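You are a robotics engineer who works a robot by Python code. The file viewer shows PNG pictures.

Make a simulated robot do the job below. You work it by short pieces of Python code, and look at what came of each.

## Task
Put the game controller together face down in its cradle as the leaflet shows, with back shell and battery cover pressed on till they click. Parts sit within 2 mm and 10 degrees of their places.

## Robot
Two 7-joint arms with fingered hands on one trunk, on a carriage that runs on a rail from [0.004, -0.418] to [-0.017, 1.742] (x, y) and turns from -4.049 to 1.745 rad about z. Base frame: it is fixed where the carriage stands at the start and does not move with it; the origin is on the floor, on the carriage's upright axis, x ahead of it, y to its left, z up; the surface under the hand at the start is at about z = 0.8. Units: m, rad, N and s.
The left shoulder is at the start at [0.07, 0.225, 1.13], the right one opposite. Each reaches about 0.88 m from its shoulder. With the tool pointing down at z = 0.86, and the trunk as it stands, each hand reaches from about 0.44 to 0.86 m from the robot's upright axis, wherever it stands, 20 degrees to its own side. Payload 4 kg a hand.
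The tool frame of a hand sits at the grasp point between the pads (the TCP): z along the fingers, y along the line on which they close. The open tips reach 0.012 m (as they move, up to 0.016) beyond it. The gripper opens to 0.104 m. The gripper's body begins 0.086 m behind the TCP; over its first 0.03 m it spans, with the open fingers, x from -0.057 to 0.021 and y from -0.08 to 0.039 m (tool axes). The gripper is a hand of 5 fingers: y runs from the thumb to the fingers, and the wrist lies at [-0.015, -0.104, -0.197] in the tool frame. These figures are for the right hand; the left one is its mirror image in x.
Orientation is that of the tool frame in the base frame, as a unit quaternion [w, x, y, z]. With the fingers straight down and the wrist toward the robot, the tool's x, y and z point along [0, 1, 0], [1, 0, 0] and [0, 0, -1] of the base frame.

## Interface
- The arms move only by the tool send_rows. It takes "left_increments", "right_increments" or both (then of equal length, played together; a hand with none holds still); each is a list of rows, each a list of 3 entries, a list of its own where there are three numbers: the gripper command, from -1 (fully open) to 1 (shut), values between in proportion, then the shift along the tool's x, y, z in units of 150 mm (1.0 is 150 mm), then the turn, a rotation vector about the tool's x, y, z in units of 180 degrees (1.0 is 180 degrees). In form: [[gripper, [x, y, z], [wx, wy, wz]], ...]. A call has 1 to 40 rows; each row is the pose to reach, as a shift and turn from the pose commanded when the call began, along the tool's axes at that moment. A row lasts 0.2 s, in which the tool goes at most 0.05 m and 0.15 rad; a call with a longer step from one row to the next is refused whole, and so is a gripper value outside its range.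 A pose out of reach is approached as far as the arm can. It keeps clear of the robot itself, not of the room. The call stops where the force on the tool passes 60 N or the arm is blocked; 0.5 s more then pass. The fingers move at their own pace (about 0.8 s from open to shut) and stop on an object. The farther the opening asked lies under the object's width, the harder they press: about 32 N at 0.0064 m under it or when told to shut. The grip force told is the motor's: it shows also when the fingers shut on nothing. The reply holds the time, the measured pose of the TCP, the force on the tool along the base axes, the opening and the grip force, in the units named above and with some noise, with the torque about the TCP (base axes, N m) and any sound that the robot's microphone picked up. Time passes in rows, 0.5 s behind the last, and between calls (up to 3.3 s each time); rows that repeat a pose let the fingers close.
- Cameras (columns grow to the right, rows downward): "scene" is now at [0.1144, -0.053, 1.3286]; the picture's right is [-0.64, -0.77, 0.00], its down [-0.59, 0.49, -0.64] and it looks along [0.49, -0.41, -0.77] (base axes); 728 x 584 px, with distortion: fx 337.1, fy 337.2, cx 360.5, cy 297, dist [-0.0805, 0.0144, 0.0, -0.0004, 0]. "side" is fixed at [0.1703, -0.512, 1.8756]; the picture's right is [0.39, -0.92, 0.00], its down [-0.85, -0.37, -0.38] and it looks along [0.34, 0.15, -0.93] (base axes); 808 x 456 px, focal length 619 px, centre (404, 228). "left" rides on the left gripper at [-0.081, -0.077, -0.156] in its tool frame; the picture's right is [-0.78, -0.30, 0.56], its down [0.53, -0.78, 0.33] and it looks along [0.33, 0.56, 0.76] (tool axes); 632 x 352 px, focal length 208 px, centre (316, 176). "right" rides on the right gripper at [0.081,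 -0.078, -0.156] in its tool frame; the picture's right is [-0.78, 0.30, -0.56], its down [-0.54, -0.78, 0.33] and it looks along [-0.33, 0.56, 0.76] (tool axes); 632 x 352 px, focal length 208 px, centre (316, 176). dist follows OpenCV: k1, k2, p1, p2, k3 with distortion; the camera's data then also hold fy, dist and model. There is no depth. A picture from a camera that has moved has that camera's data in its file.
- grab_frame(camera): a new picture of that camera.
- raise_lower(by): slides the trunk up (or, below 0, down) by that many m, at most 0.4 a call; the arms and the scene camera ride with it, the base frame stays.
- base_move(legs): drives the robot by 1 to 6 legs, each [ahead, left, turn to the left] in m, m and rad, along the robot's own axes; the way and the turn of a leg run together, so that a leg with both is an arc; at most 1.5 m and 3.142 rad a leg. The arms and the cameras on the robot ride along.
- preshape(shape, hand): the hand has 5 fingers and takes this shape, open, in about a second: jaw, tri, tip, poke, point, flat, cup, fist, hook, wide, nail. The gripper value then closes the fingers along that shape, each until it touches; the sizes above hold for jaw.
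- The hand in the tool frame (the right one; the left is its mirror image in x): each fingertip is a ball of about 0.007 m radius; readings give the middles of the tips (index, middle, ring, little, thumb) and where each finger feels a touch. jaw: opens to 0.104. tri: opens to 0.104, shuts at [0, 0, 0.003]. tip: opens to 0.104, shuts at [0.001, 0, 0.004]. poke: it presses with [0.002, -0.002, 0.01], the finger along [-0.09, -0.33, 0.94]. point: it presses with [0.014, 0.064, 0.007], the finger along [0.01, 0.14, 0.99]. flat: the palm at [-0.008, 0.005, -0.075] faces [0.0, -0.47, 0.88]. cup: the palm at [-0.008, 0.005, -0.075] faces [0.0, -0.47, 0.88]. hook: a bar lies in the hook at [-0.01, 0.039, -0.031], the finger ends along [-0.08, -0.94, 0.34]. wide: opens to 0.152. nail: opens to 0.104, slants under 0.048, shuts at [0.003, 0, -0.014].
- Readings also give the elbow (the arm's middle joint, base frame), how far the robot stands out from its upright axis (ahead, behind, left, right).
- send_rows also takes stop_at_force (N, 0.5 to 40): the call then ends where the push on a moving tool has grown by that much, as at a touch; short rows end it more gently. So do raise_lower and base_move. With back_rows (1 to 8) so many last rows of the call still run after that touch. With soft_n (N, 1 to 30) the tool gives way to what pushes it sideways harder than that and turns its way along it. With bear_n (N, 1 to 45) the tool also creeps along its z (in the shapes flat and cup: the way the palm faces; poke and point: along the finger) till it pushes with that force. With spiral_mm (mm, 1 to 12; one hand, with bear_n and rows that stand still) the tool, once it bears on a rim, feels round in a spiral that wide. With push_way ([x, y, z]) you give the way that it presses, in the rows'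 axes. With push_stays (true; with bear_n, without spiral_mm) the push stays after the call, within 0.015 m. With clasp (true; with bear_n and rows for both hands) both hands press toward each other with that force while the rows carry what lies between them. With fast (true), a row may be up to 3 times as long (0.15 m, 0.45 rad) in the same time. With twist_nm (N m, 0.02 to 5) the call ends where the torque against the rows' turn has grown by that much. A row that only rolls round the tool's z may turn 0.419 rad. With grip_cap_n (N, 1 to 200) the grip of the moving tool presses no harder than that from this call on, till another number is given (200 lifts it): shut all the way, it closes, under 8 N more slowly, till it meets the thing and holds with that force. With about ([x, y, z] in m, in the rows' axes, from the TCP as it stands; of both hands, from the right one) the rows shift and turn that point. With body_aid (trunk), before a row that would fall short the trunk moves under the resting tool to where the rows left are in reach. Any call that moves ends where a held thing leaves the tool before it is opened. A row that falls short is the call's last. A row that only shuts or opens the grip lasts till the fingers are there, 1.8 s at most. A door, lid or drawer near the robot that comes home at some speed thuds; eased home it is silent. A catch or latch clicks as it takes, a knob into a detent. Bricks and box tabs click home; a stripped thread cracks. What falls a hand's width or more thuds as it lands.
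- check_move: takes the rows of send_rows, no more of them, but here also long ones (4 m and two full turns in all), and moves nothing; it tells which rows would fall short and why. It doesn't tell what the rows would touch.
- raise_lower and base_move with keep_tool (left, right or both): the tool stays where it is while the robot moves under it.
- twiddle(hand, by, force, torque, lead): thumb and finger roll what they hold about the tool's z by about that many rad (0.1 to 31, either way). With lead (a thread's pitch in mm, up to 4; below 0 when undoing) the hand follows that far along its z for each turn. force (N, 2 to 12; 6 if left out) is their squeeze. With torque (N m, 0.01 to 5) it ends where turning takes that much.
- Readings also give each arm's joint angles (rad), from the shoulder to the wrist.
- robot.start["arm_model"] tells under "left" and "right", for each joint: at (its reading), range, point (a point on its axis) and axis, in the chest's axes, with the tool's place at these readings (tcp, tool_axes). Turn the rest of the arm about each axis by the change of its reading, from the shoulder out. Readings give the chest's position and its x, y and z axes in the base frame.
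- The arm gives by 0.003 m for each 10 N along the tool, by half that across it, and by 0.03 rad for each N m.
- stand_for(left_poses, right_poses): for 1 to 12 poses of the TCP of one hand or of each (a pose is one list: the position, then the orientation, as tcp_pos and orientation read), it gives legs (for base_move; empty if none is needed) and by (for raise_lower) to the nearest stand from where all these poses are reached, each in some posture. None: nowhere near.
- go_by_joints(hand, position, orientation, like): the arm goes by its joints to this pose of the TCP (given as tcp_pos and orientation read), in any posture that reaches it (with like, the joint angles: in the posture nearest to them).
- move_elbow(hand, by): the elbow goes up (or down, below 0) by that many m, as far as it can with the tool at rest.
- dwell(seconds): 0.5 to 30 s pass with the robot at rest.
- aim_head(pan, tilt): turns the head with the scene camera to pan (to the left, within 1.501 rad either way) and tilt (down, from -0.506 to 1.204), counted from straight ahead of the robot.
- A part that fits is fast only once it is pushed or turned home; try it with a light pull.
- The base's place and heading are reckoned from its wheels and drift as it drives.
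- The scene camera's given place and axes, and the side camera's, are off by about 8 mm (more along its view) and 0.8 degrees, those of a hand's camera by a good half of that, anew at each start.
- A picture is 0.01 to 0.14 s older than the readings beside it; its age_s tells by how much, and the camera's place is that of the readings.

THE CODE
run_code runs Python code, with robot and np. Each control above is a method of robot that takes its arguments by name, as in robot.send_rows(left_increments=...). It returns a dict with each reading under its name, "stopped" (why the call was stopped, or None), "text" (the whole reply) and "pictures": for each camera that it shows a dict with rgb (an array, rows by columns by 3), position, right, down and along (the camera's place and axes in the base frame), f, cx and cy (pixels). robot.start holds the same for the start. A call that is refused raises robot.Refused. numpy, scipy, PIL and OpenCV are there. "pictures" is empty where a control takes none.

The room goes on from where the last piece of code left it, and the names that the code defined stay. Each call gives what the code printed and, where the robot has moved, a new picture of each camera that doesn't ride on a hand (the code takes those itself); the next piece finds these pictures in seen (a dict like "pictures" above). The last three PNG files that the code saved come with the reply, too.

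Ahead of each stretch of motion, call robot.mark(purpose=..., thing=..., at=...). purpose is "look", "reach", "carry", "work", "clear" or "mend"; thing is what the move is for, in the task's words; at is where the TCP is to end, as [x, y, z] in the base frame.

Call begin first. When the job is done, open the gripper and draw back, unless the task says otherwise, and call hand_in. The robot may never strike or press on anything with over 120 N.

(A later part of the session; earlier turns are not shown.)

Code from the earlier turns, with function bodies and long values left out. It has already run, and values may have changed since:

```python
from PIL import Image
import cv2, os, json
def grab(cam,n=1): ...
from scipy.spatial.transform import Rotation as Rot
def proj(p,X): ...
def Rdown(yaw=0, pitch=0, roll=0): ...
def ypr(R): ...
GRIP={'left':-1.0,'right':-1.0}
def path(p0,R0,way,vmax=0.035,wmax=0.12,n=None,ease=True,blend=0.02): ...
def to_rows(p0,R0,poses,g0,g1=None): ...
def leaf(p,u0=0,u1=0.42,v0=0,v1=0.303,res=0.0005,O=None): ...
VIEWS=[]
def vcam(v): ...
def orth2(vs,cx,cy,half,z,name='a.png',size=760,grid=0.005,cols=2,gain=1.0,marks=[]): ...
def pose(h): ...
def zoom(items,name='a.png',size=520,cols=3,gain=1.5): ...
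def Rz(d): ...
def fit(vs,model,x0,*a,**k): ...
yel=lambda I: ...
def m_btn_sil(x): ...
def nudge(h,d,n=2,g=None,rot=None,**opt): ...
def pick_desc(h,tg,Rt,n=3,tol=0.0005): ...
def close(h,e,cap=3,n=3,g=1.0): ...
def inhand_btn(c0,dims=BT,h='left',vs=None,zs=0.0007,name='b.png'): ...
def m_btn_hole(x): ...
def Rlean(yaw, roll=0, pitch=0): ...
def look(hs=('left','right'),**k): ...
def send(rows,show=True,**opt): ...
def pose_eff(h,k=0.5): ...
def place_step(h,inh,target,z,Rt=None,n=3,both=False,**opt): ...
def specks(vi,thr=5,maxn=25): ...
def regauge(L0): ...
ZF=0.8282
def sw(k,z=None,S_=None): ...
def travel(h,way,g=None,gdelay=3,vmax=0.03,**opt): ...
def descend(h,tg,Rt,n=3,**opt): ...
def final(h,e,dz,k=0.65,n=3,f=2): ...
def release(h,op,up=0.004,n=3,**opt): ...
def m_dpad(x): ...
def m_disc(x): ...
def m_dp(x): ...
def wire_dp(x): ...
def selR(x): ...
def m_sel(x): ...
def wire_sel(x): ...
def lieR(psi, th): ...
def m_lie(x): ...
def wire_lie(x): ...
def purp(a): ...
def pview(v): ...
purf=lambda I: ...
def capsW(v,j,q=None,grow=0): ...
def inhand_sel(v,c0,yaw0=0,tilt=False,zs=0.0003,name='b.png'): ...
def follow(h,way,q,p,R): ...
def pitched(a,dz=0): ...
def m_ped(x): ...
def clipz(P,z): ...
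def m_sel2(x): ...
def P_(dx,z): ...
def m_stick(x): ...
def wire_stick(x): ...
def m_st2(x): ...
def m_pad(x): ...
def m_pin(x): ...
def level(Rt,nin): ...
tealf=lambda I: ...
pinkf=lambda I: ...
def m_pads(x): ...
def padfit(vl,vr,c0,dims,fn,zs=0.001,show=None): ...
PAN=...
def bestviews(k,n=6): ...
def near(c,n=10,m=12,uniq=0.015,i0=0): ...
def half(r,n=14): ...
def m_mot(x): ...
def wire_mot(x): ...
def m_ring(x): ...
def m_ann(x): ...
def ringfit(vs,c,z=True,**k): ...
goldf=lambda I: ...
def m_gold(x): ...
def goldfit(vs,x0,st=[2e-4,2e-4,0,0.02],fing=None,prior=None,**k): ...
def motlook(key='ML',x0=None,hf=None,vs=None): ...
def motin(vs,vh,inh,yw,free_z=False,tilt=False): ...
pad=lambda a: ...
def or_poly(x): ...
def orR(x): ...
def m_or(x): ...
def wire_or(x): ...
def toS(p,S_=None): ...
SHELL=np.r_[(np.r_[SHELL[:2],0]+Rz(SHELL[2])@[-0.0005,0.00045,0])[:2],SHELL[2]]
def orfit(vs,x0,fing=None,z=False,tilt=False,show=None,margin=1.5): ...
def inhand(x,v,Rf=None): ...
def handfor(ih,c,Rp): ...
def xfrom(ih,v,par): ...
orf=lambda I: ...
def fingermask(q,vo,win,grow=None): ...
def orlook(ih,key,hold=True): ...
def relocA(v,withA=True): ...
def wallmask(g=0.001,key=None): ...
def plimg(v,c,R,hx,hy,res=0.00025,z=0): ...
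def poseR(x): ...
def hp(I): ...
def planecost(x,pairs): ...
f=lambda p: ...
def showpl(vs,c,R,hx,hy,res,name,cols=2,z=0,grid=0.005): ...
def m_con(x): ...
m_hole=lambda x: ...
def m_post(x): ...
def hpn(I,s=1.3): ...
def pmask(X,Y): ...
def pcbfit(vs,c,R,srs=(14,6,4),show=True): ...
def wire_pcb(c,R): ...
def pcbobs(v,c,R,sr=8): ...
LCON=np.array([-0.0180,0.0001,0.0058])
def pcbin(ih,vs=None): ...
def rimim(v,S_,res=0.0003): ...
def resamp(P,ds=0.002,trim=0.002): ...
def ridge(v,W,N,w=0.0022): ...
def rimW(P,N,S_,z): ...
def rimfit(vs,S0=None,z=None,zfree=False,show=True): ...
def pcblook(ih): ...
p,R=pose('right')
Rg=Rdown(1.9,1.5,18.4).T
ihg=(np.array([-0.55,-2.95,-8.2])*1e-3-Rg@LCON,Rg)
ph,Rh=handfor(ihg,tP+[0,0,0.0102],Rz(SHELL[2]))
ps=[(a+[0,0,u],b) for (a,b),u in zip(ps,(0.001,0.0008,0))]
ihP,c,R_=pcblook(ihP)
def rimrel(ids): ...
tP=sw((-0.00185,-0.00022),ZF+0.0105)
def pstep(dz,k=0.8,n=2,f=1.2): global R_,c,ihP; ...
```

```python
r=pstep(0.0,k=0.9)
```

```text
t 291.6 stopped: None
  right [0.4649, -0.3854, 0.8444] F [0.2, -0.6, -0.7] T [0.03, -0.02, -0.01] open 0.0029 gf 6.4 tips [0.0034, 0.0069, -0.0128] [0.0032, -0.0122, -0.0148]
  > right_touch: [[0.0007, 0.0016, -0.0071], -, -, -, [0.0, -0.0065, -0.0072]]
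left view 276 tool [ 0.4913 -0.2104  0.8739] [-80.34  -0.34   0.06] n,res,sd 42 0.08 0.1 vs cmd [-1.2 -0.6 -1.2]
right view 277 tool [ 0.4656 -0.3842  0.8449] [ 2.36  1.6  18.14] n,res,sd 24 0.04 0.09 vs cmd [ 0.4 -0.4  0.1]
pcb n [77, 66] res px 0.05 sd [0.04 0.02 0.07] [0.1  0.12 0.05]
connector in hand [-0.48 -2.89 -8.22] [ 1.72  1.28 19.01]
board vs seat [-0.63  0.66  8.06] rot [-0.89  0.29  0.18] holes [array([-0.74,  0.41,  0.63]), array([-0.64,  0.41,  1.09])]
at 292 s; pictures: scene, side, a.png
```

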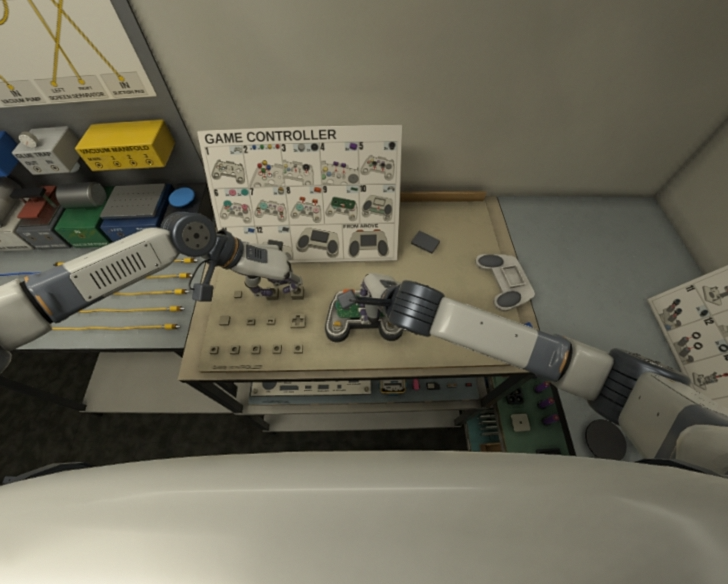

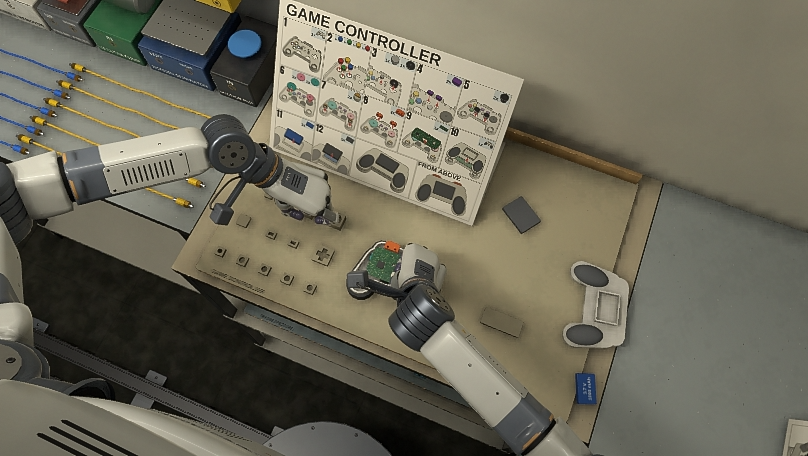

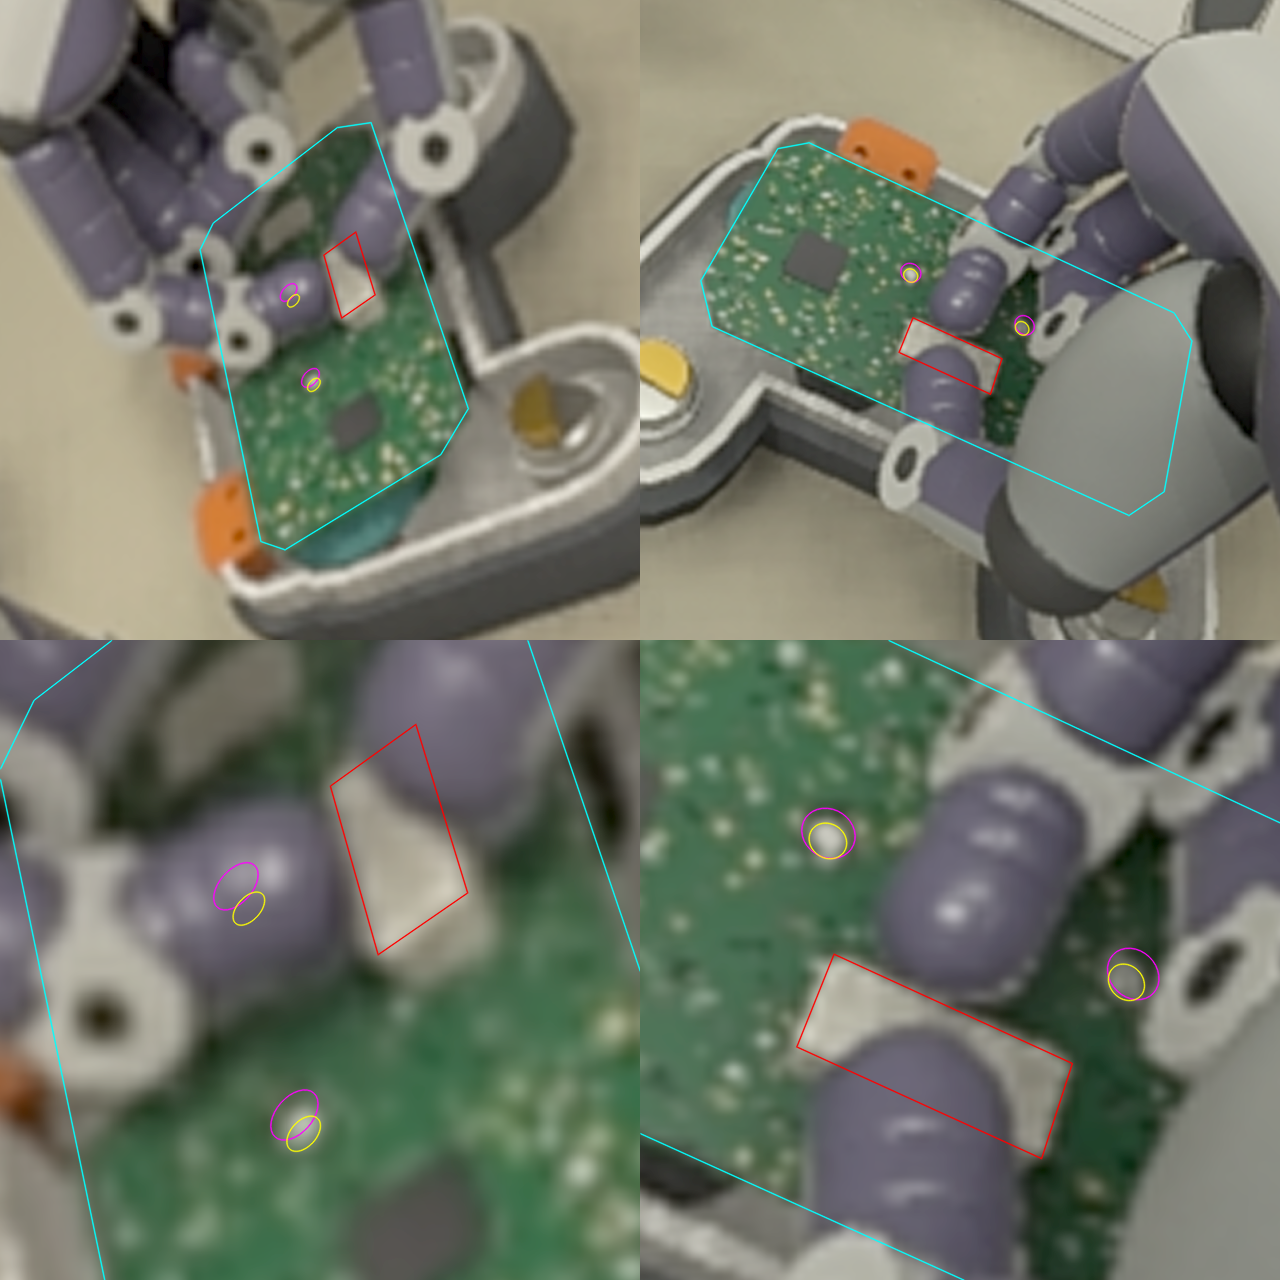

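```python
p,R=pose('right')
r=send({'right_increments':to_rows(p,R,[(p+np.array(d)*1e-3,R) for d in ([0.15,-0.15,-0.7],[0.35,-0.38,-1.1],[0.5,-0.55,-1.5])],GRIP['right'])},stop_at_force=1.2)
look(n=6); ihP,c,R_=pcblook(ihP)
```

```text
t 292.5 stopped: None
  right [0.465, -0.3859, 0.8428] F [0.3, -0.8, -0.2] T [0.04, 0.02, -0.02] open 0.0029 gf 6.2 tips [0.0034, 0.0069, -0.0128] [0.0032, -0.0122, -0.0148]
  > right_touch: [[-0.0001, 0.0023, -0.0074], -, -, -, [0.0, -0.0073, -0.0067]]
left view 278 tool [ 0.4913 -0.2105  0.8738] [-80.33  -0.34   0.07] n,res,sd 42 0.08 0.1 vs cmd [-1.2 -0.6 -1.3]
right view 279 tool [ 0.4666 -0.3851  0.8437] [ 2.39  1.61 18.14] n,res,sd 26 0.05 0.09 vs cmd [ 0.9 -0.8  0.4]
pcb n [75, 66] res px 0.06 sd [0.04 0.02 0.07] [0.1  0.12 0.06]
connector in hand [-0.51 -2.87 -8.14] [ 1.53  1.18 18.42]
board vs seat [ 0.36 -0.12  6.77] rot [-0.29  0.42  0.37] holes [array([ 0.2 , -0.35, -0.51]), array([ 0.4 , -0.35, -0.36])]
at 293 s; pictures: scene, side, a.png
```

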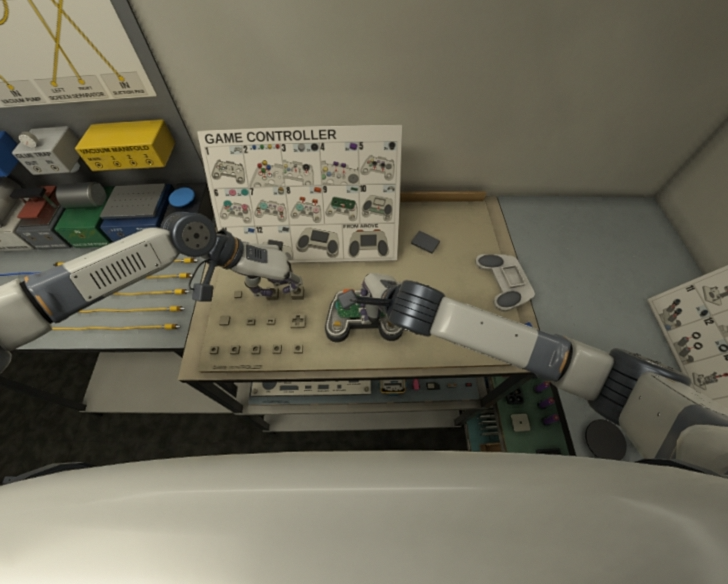

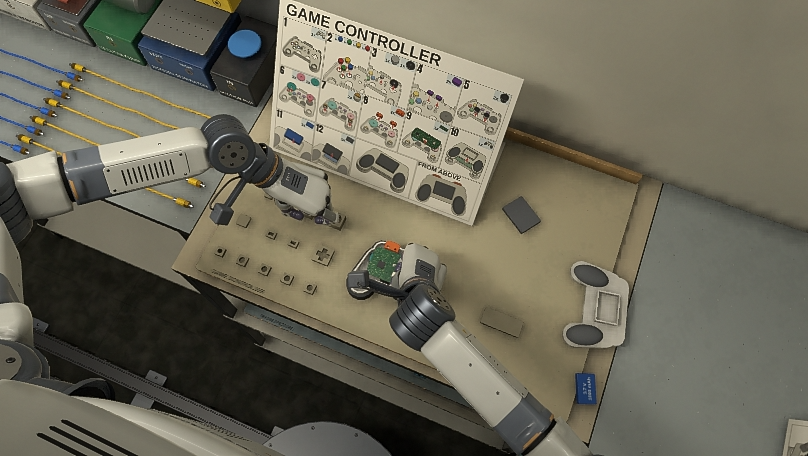

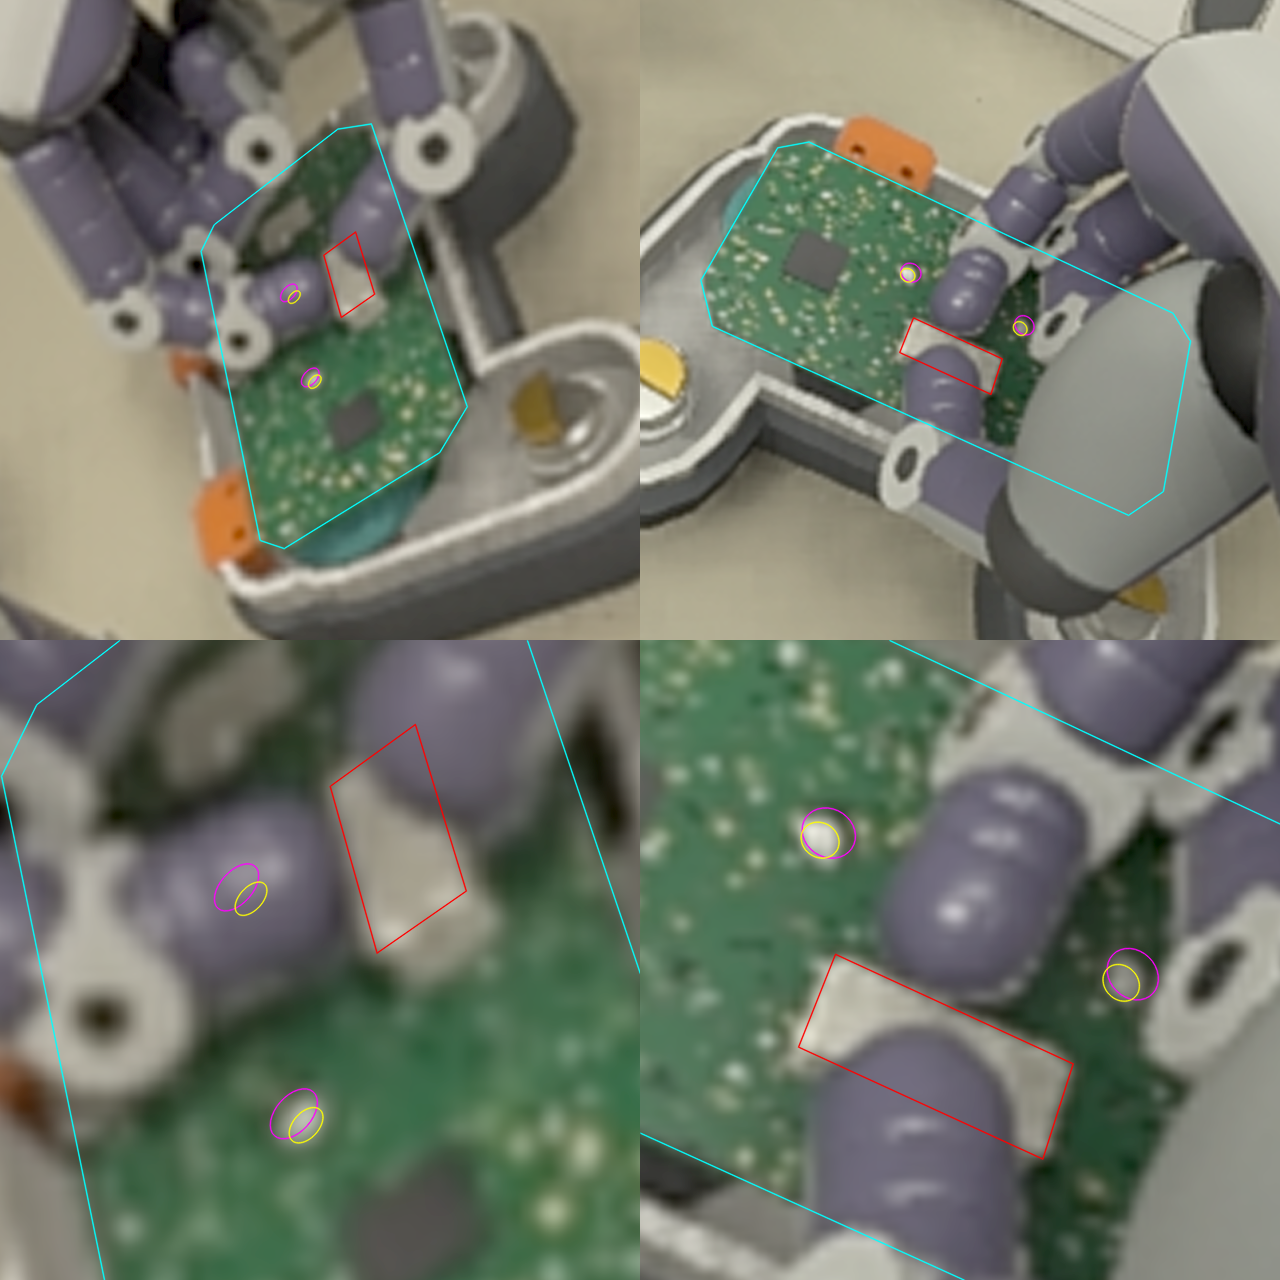

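```python
robot.mark(purpose='carry',thing='circuit board',at=[0.4664,-0.385,0.8372])
p,R=pose('right')
r=send({'right_increments':to_rows(p,R,[(p+np.array(d)*1e-3,R) for d in ([0,0,-1.0],[-0.05,0.05,-2.3],[-0.1,0.1,-3.8],[-0.15,0.15,-5.2],[-0.15,0.15,-6.3])],GRIP['right'])},stop_at_force=1.5)
look(n=6); ihP,c,R_=pcblook(ihP)
```

```text
t 293.9 stopped: None
  right [0.4659, -0.3853, 0.8366] F [0.4, 0.2, -0.8] T [0.01, 0.0, 0.02] open 0.0029 gf 6.0 tips [0.0034, 0.0069, -0.0128] [0.0032, -0.0122, -0.0148]
  > right_touch: [[0.0004, 0.0022, -0.007], -, -, -, [0.0002, -0.0066, -0.0074]]
left view 280 tool [ 0.4913 -0.2106  0.8737] [-80.31  -0.33   0.08] n,res,sd 42 0.09 0.09 vs cmd [-1.2 -0.7 -1.4]
right view 281 tool [ 0.4664 -0.3853  0.8375] [ 2.38  1.63 18.14] n,res,sd 23 0.05 0.08 vs cmd [ 0.9 -1.1  0.5]
pcb n [71, 65] res px 0.06 sd [0.04 0.02 0.07] [0.1  0.13 0.05]
connector in hand [-0.54 -2.82 -8.16] [ 1.55  0.85 18.87]
board vs seat [ 0.21 -0.38  0.44] rot [-0.76  0.76  0.36] holes [array([ 0.04, -0.63, -6.95]), array([ 0.23, -0.63, -6.56])]
at 294 s; pictures: scene, side, a.png
```

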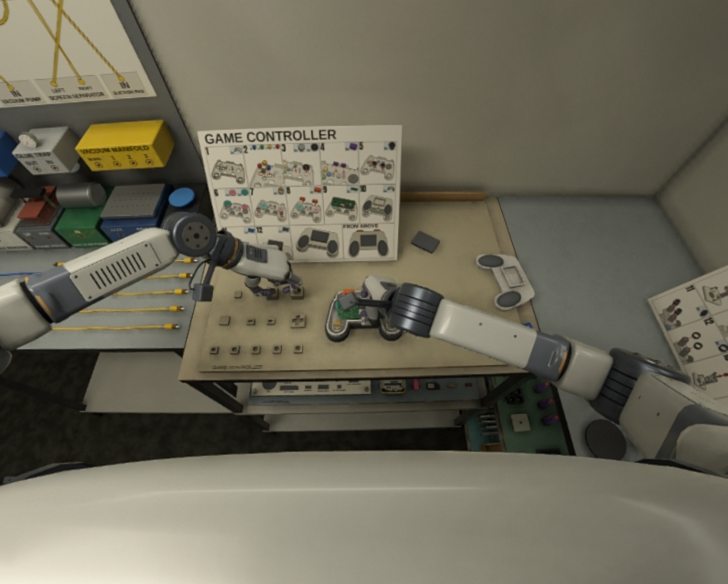

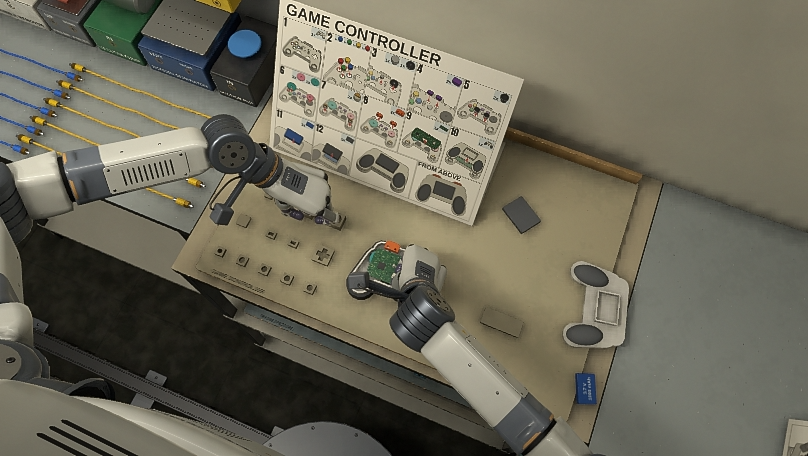

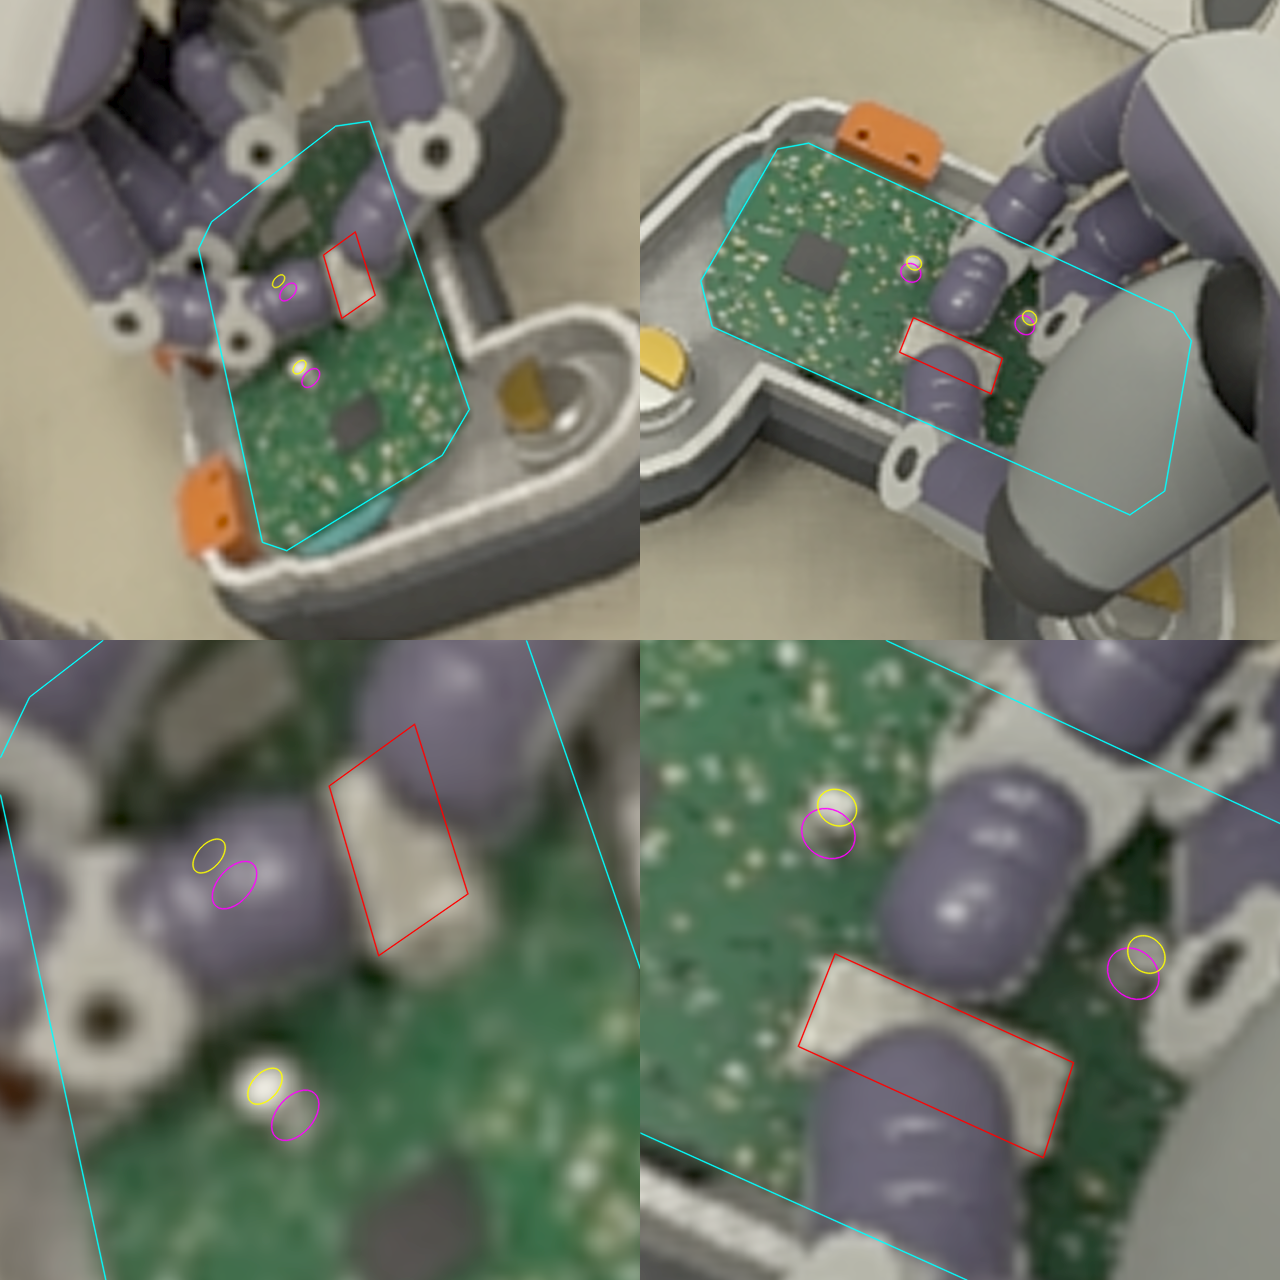

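```python
robot.mark(purpose='clear',thing='circuit board',at=[0.4664,-0.3853,0.844])
r=release('right',0.011,up=0.006,n=3)
look(n=6)
c,R_=pcbfit(VIEWS[-2:],tP,Rz(SHELL[2])); print('board vs seat',((c-tP)*1000).round(2),np.degrees(Rot.from_matrix(R_@Rz(-SHELL[2])).as_rotvec()).round(2))
cS=np.array([0.56,-0.735,0.83]); nS=near(cS,10,m=25); print(nS)
orth2([VIEWS[i] for i in nS[:6]],0.555,-0.725,0.10,0.828,'b.png',size=620,cols=3,gain=1.3,grid=0.01)
ims=[]
for k in (10,11,12):
    bv=bestviews(k); print(k,bv)
    for i in bv[:2]: ims.append(cv2.resize(leaf(vcam(VIEWS[i]),PAN[k][0],PAN[k][1]+0.006,*PAN[k][2:],res=0.00014),(620,650)))
Image.fromarray(np.vstack([np.hstack(ims[0::2]),np.hstack(ims[1::2])])).save('a.png')
```

```text
t 295.5 stopped: None
  right [0.4654, -0.3857, 0.843] F [-0.3, -0.4, 0.0] T [-0.02, 0.04, -0.02] open 0.0124 gf 0.1 tips [0.0029, 0.0133, -0.0139] [0.003, -0.0133, -0.0151]
left view 282 tool [ 0.4913 -0.2105  0.8738] [-80.32  -0.34   0.07] n,res,sd 44 0.09 0.09 vs cmd [-1.2 -0.7 -1.3]
right view 283 tool [ 0.4666 -0.3851  0.8432] [ 2.38  1.56 18.17] n,res,sd 28 0.05 0.08 vs cmd [ 1.  -0.9  0.2]
pcb n [72, 70] res px 0.07 sd [0.04 0.02 0.08] [0.12 0.14 0.06]
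board vs seat [ 0.4  -0.22 -0.09] [-0.1  -1.85  0.32]
[8, 241, 235, 201, 225, 281, 202, 251, 158, 156]
10 [55, 54, 49, 50, 53, 24]
11 [131, 132, 130, 133, 134, 34]
12 [34, 35, 33, 36, 137, 138]
at 296 s; pictures: scene, side, b.png, a.png
```

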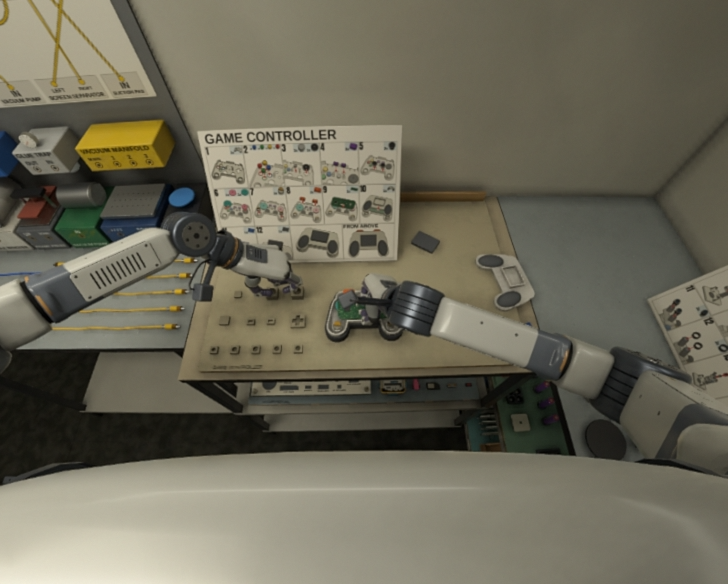

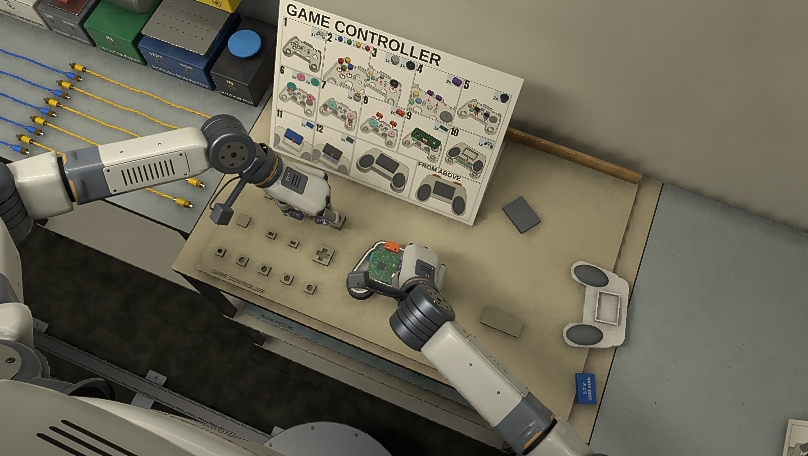

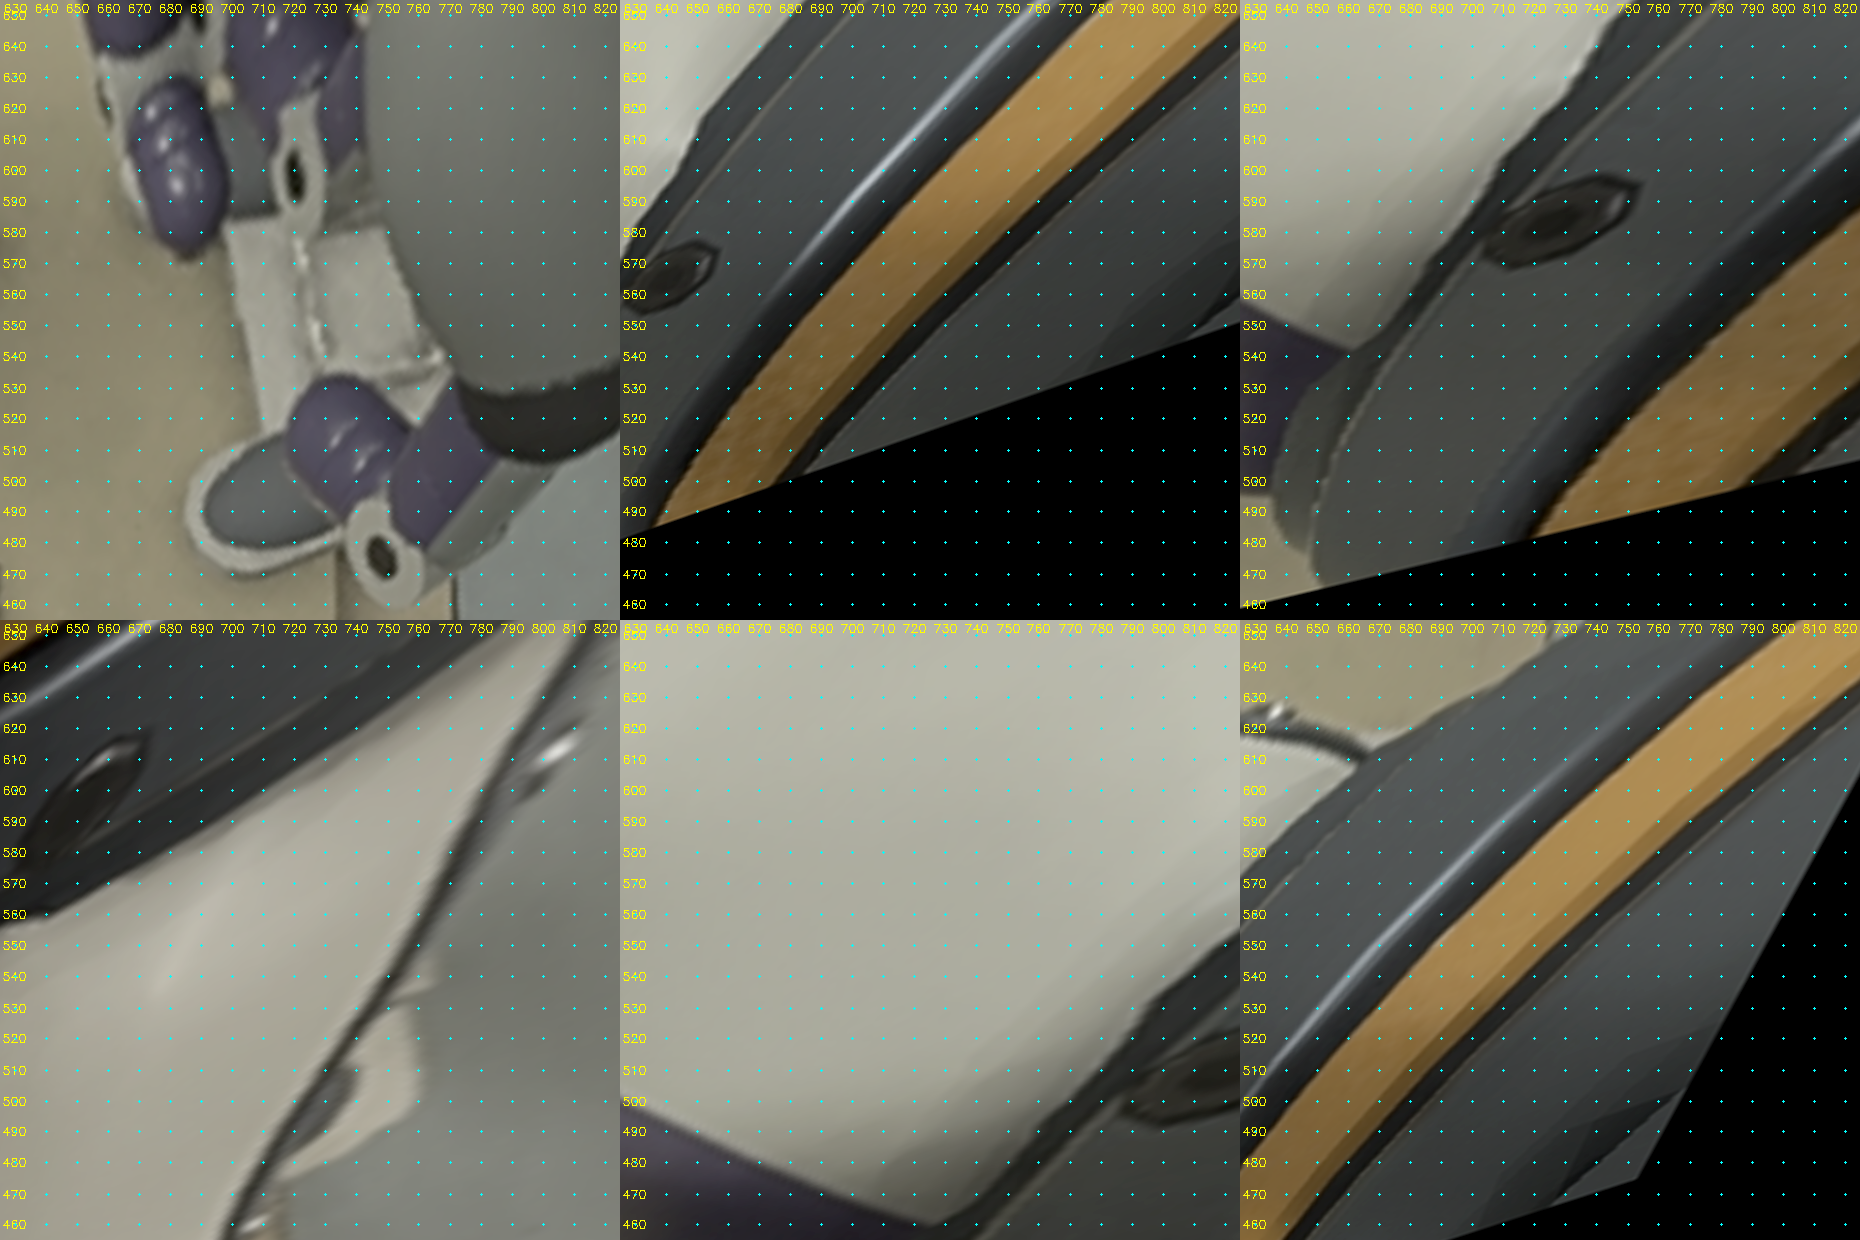

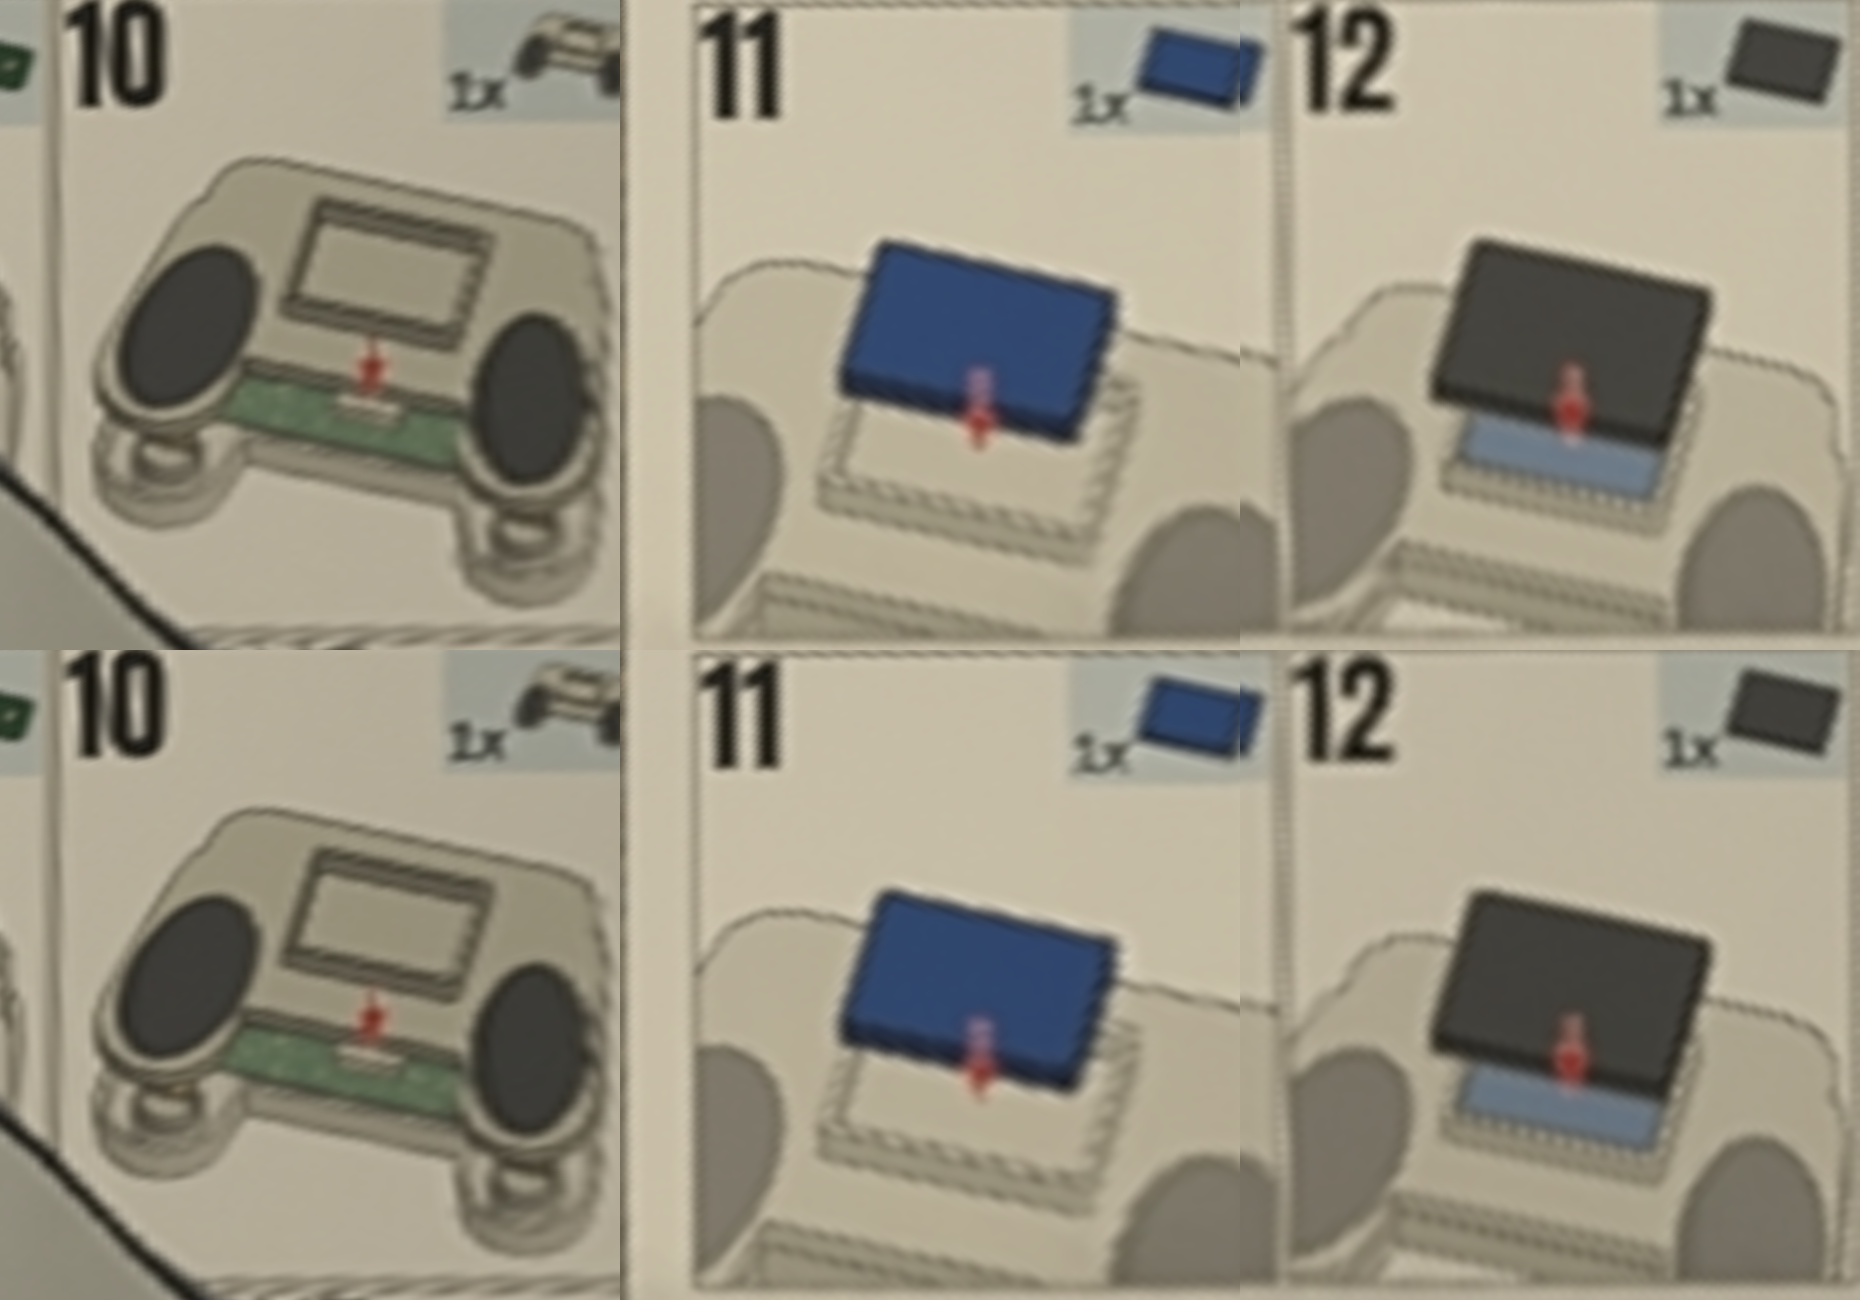

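```python
cS=np.array([0.555,-0.73,0.828]); cand=[]
for i,w in enumerate(VIEWS):
    if w['c'] not in ('left','right') or 't' not in w: continue
    q=vcam(w); P=cS+np.array([[a,b,0] for a in (-0.05,0,0.05) for b in (-0.03,0,0.03)])
    if ((P-q['position'])@q['along']).min()<0.03: continue
    uv=proj(q,P); ins=(uv[:,0]>0)&(uv[:,0]<631)&(uv[:,1]>0)&(uv[:,1]<351)
    u=uv[:,0] if w['c']=='right' else 631-uv[:,0]
    hand=(u>345)&(uv[:,1]>np.maximum(125,125+(u-400)*0.6))&(uv[:,1]<270+(u-345)*0.9)
    k=(ins&~hand).sum()
    if k>=3: cand.append((k,round(np.linalg.norm(q['position']-cS),2),i,w['c']))
print(sorted(cand,key=lambda a:(-a[0],a[1]))[:30])
print([(i,w['c']) for i,w in enumerate(VIEWS) if w['c'] not in ('left','right')])
ps=grab('side',12); pc=grab('scene',12)
a=cv2.resize(ps['rgb'][180:420,480:660],None,fx=4,fy=4,interpolation=cv2.INTER_CUBIC); b=cv2.resize(pc['rgb'][215:365,400:550],None,fx=6.4,fy=6.4,interpolation=cv2.INTER_CUBIC)
Image.fromarray(np.hstack([a,b])).save('a.png')
```

```text
[(np.int64(9), np.float64(0.47), 122, 'left'), (np.int64(9), np.float64(0.47), 124, 'left'), (np.int64(9), np.float64(0.47), 126, 'left'), (np.int64(9), np.float64(0.47), 128, 'left'), (np.int64(9), np.float64(0.47), 158, 'left'), (np.int64(9), np.float64(0.47), 160, 'left'), (np.int64(9), np.float64(0.48), 144, 'left'), (np.int64(9), np.float64(0.48), 156, 'left'), (np.int64(9), np.float64(0.49), 140, 'left'), (np.int64(9), np.float64(0.49), 142, 'left'), (np.int64(9), np.float64(0.49), 146, 'left'), (np.int64(9), np.float64(0.49), 148, 'left'), (np.int64(9), np.float64(0.49), 150, 'left'), (np.int64(9), np.float64(0.5), 166, 'left'), (np.int64(9), np.float64(0.5), 168, 'left'), (np.int64(9), np.float64(0.5), 170, 'left'), (np.int64(9), np.float64(0.51), 6, 'right'), (np.int64(9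), np.float64(0.51), 58, 'left'), (np.int64(9), np.float64(0.51), 59, 'left'), (np.int64(9), np.float64(0.51), 60, 'left'), (np.int64(9), np.float64(0.51), 62, 'left'), (np.int64(9), np.float64(0.52), 56, 'left'), (np.int64(9), np.float64(0.55), 117, 'left'), (np.int64(9), np.float64(0.55), 119, 'left'), (np.int64(9), np.float64(0.55), 120, 'left'), (np.int64(9), np.float64(0.57), 175, 'left'), (np.int64(9), np.float64(0.57), 176, 'left'), (np.int64(9), np.float64(0.57), 218, 'left'), (np.int64(9), np.float64(0.57), 222, 'left'), (np.int64(9), np.float64(0.57), 224, 'left')]
[(0, 'side'), (1, 'scene'), (4, 'scene'), (19, 'side'), (37, 'side')]
at 296 s; pictures: a.png
```

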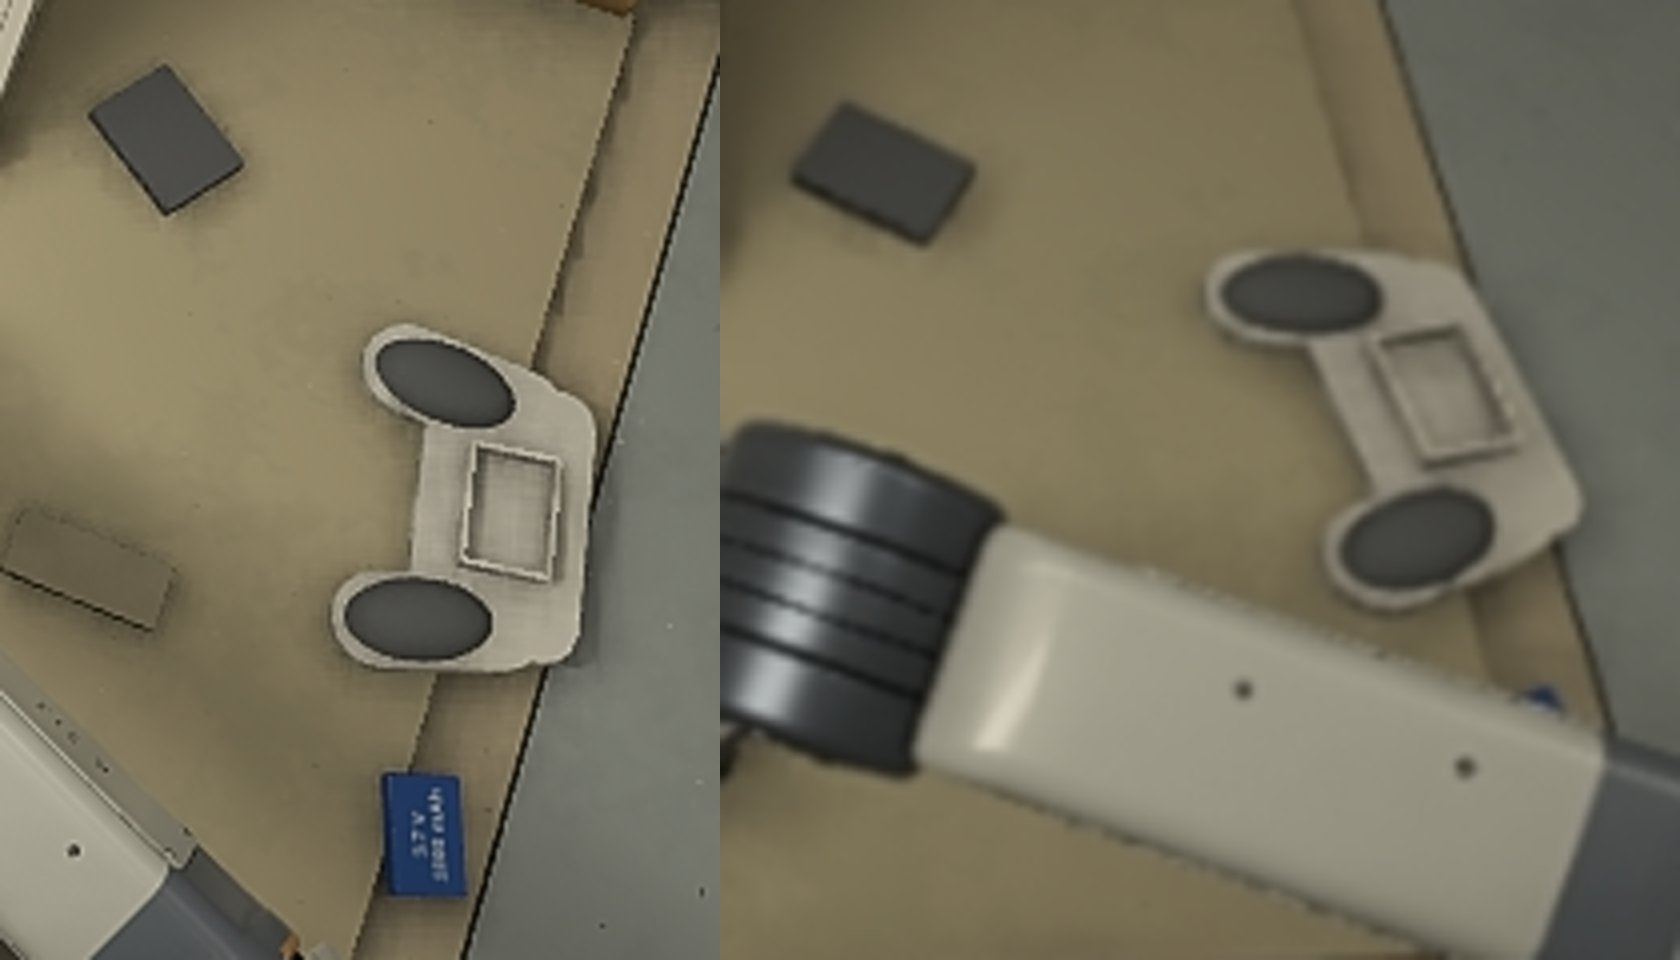

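```python
print([(k,d,i,c_) for k,d,i,c_ in sorted(cand,key=lambda a:a[1])[:20]])
print({k:(v if k not in('p','obs') else '..') for k,v in VIEWS[37].items()}); print({k:(v if k not in('p','obs') else '..') for k,v in VIEWS[4].items()})
zoom([(VIEWS[i],cS,0.11,[]) for i in (122,158,144,6,58,218,8,37,4)],'a.png',size=600,cols=3,gain=1.4)
```

```text
[(np.int64(3), np.float64(0.22), 221, 'right'), (np.int64(7), np.float64(0.37), 8, 'right'), (np.int64(4), np.float64(0.41), 7, 'left'), (np.int64(9), np.float64(0.47), 122, 'left'), (np.int64(9), np.float64(0.47), 124, 'left'), (np.int64(9), np.float64(0.47), 126, 'left'), (np.int64(9), np.float64(0.47), 128, 'left'), (np.int64(9), np.float64(0.47), 158, 'left'), (np.int64(9), np.float64(0.47), 160, 'left'), (np.int64(7), np.float64(0.48), 49, 'left'), (np.int64(7), np.float64(0.48), 50, 'left'), (np.int64(6), np.float64(0.48), 54, 'left'), (np.int64(6), np.float64(0.48), 55, 'left'), (np.int64(9), np.float64(0.48), 144, 'left'), (np.int64(9), np.float64(0.48), 156, 'left'), (np.int64(8), np.float64(0.49), 39, 'left'), (np.int64(8), np.float64(0.49), 41, 'left'), (np.int64(8), np.float64(0.49), 43, 'left'), (np.int64(8), np.float64(0.49), 45, 'left'), (np.int64(7), np.float64(0.49), 47, 'left')]
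{'c': 'side', 'p': '..', 'epoch': 1, 'obs': '..', 't': array([ 0.1682, -0.5164,  1.8756]), 'R': array([[ 0.3913, -0.8525,  0.3465],
       [-0.9202, -0.3657,  0.1394],
       [ 0.0079, -0.3735, -0.9276]])}
{'c': 'scene', 'p': '..', 'epoch': 1, 'obs': '..', 't': array([ 0.1285, -0.3789,  1.4776]), 'R': array([[-0.0127, -0.8631,  0.5049],
       [-0.9999,  0.0129, -0.003 ],
       [-0.004 , -0.5049, -0.8632]])}
at 296 s; pictures: a.png
```

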